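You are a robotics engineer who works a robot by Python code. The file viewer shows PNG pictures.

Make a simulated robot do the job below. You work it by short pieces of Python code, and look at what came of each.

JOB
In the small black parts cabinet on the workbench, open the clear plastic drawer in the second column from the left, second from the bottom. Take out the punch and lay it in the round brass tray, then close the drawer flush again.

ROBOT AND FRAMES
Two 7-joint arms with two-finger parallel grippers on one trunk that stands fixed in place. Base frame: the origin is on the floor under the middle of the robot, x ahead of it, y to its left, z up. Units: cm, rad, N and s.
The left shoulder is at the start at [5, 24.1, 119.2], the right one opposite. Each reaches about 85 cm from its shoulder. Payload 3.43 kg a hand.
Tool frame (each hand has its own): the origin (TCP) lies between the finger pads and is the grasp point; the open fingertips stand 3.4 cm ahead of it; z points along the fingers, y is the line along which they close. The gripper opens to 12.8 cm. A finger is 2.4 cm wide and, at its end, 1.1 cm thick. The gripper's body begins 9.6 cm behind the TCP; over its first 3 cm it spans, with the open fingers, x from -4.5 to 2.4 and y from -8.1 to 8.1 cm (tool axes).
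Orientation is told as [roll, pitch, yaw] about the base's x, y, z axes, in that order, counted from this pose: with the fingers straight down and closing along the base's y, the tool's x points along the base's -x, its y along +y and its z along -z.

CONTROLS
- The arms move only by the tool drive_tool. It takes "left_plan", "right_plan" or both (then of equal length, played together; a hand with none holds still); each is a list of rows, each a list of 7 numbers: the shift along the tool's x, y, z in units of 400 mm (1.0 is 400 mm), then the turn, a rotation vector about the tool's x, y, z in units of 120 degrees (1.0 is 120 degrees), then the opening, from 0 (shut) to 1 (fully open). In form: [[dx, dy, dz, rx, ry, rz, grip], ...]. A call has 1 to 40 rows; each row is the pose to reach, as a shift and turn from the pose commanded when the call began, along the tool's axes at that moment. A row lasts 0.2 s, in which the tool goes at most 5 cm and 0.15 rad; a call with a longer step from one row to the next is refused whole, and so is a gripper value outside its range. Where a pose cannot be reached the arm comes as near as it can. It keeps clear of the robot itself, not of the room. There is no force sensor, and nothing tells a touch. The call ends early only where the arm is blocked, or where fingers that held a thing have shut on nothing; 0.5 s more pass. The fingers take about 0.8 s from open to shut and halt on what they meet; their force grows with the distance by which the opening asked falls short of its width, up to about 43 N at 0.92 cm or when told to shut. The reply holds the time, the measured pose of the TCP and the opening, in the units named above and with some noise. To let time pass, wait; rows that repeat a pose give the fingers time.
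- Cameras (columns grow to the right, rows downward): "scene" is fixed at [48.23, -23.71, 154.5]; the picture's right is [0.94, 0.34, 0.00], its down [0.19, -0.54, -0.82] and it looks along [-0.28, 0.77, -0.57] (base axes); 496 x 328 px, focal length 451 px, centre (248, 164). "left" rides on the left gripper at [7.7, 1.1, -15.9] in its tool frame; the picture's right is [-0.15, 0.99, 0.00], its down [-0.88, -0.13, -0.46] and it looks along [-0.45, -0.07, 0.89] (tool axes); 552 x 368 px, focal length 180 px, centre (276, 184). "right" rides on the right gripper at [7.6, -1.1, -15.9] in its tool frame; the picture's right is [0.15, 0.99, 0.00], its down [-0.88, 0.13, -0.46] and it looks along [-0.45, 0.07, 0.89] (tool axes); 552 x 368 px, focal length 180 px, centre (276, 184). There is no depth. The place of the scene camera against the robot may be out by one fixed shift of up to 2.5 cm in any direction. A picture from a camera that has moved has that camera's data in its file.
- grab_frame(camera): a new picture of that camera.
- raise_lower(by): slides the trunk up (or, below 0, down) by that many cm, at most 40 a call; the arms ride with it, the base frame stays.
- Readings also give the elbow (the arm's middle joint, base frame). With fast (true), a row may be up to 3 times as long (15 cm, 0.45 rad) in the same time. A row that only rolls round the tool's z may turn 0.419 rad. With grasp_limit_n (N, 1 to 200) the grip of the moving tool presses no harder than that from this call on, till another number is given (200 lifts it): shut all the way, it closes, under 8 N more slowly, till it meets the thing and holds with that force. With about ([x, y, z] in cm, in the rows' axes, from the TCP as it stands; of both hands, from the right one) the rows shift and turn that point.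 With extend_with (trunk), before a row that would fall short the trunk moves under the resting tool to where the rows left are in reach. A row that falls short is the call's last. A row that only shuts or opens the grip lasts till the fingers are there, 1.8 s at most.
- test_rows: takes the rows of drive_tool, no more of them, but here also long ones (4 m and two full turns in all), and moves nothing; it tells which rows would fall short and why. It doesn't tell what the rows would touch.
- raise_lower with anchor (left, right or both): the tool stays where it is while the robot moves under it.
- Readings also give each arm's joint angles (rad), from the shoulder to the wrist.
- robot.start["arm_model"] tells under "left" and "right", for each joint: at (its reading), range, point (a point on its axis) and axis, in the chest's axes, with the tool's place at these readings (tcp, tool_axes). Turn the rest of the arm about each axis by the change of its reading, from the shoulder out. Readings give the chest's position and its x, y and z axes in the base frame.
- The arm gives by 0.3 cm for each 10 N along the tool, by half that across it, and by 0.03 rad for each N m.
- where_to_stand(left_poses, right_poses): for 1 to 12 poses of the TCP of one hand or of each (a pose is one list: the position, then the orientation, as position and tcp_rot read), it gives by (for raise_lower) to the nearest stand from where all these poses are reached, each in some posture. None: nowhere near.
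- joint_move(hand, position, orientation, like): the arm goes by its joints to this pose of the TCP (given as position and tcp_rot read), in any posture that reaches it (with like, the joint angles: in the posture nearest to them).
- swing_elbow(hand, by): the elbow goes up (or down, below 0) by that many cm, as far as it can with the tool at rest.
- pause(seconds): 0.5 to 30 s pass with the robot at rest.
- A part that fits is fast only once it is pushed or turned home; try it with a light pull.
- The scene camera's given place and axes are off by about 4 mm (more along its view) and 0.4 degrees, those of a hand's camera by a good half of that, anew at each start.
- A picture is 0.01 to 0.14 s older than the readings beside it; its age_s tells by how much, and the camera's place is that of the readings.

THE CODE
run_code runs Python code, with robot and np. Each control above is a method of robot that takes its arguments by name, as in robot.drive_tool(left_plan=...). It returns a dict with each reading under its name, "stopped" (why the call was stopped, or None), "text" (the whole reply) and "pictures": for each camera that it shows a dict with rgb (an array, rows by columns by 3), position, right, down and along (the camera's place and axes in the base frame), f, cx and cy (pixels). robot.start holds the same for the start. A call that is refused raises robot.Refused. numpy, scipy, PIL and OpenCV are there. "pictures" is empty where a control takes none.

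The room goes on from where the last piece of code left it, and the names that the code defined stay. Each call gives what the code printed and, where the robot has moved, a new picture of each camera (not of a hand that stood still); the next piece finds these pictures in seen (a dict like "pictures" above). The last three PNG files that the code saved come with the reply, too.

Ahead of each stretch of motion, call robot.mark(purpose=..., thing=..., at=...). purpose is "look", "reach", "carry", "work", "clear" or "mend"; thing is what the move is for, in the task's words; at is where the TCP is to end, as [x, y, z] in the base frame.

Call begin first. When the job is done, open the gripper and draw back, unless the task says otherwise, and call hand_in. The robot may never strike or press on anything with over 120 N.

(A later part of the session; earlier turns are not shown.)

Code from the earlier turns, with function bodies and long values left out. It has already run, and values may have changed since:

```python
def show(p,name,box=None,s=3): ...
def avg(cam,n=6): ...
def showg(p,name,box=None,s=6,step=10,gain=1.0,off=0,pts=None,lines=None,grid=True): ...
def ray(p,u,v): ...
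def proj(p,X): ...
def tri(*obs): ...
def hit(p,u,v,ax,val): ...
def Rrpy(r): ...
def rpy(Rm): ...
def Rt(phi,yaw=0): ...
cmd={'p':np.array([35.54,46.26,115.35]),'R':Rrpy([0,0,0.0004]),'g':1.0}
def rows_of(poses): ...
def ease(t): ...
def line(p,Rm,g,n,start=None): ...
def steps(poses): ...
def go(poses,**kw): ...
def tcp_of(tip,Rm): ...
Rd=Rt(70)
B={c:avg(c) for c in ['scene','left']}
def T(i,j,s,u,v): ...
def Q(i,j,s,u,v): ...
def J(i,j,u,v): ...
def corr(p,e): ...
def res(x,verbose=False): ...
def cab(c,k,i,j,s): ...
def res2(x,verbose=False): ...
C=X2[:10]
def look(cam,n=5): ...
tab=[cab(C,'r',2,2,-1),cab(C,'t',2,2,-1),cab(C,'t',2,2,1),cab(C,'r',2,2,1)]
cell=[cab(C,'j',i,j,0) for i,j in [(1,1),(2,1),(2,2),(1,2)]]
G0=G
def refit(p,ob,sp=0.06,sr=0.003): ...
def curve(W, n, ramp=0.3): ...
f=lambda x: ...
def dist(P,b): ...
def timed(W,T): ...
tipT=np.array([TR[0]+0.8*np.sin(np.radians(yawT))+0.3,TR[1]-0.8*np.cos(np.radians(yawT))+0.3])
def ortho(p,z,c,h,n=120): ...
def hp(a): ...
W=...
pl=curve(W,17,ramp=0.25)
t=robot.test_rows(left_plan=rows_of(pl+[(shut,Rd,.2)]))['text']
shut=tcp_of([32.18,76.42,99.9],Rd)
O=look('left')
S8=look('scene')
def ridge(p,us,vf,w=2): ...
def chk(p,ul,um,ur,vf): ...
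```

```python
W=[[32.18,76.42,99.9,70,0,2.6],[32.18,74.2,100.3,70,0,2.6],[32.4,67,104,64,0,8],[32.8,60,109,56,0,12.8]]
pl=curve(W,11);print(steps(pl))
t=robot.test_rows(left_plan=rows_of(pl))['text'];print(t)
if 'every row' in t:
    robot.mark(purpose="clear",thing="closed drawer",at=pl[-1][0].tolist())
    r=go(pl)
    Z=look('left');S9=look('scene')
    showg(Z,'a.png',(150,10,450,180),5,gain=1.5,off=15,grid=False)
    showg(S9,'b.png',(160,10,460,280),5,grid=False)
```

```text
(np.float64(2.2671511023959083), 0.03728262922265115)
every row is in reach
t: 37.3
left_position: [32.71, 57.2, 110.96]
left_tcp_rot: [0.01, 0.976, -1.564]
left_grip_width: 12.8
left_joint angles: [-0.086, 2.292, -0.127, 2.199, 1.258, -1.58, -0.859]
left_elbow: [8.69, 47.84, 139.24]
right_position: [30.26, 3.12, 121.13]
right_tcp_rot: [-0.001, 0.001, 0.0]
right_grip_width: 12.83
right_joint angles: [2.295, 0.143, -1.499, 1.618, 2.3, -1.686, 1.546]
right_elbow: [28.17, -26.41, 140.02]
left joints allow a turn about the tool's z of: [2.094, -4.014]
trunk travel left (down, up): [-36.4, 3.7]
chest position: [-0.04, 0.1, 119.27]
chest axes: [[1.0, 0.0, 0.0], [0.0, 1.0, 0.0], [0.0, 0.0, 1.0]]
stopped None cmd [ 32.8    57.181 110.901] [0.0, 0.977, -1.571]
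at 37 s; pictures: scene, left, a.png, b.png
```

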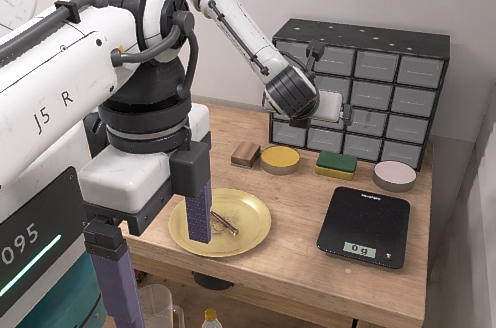

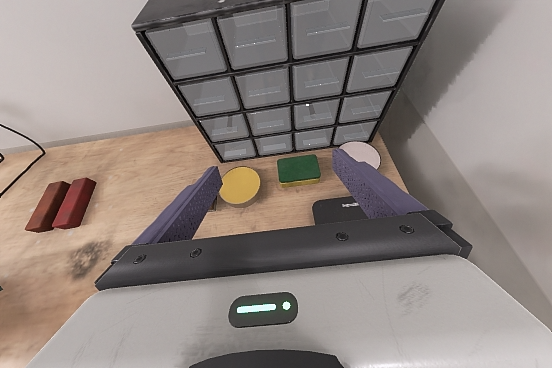

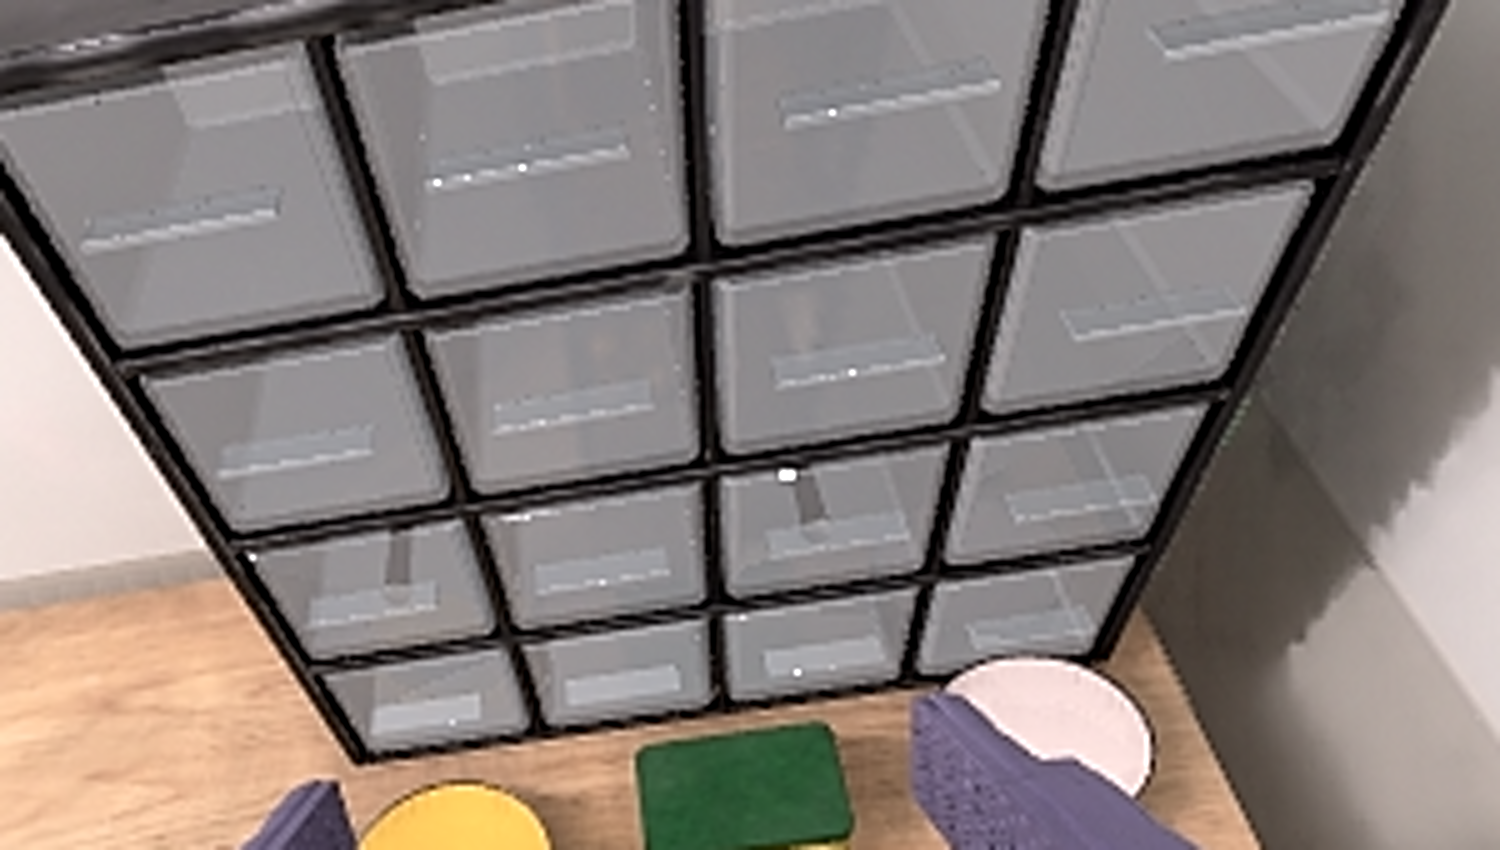

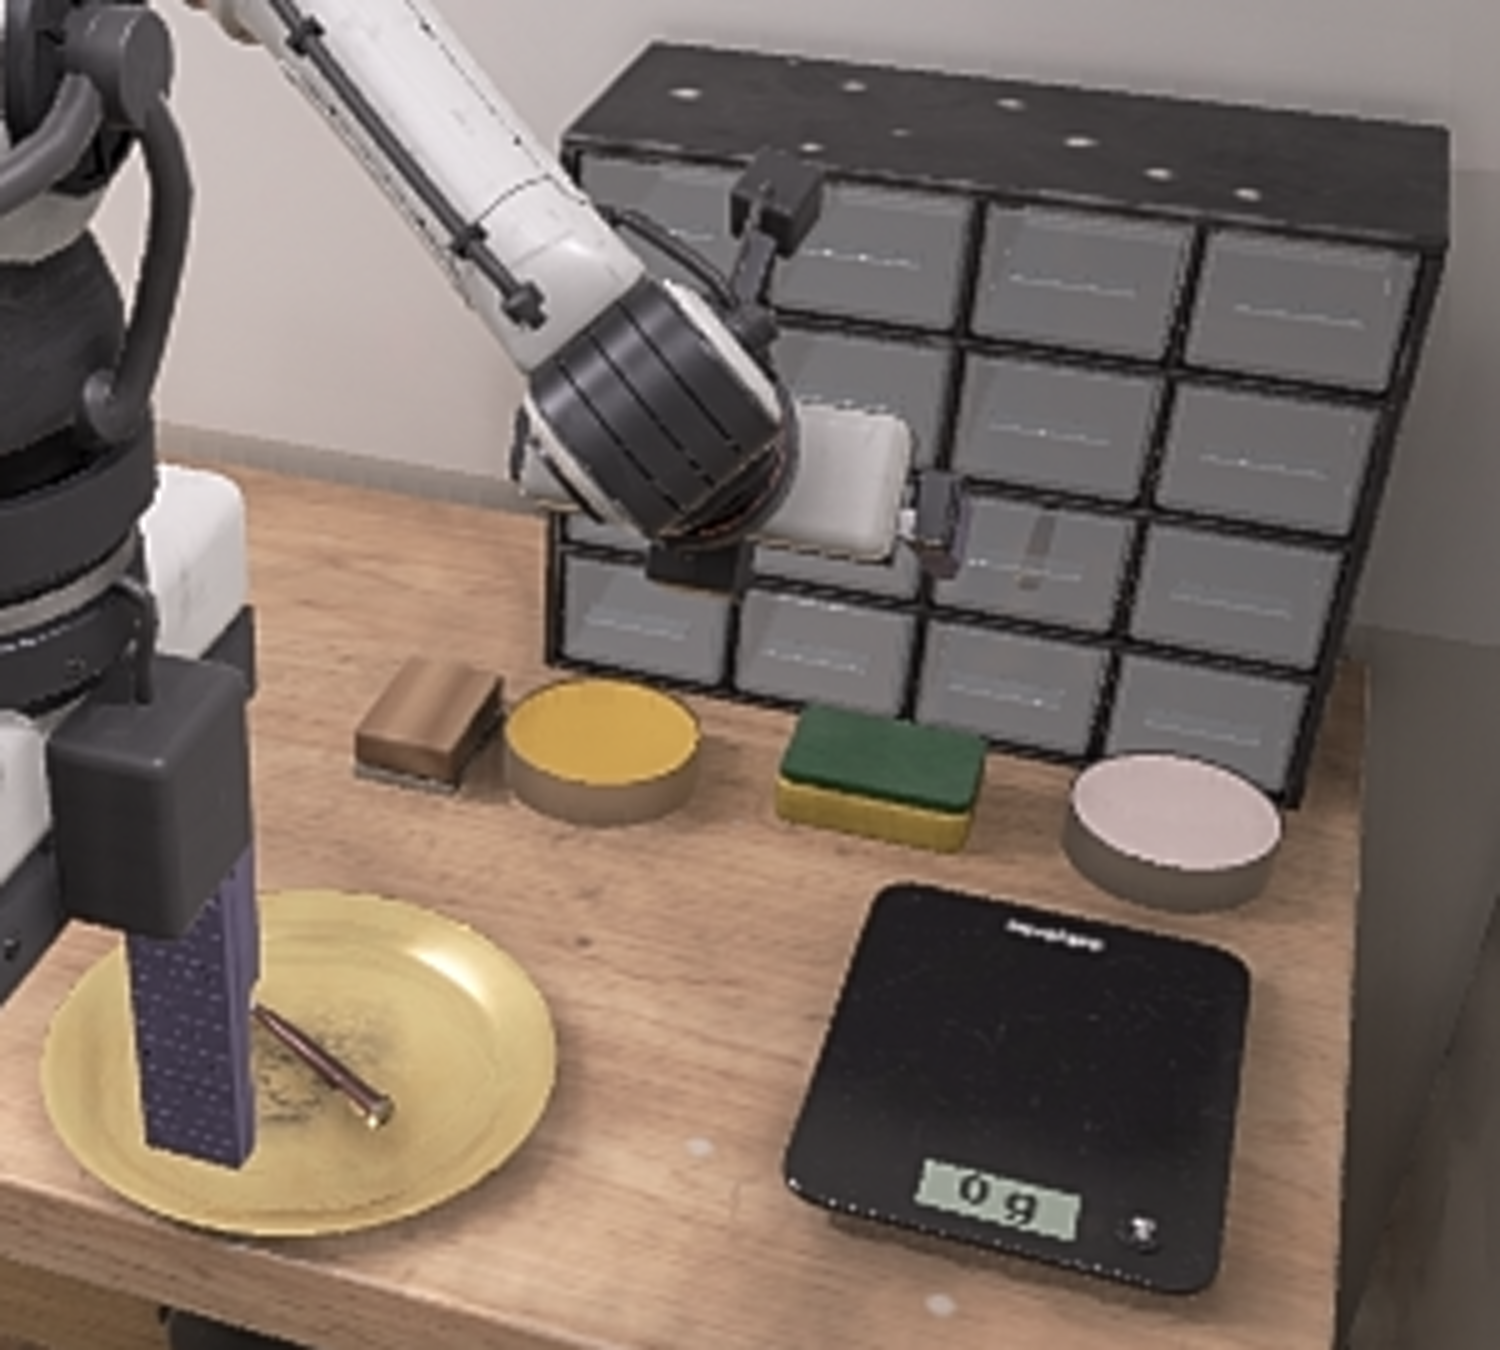

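Request:
hand_in()

```text
Handed in.
```

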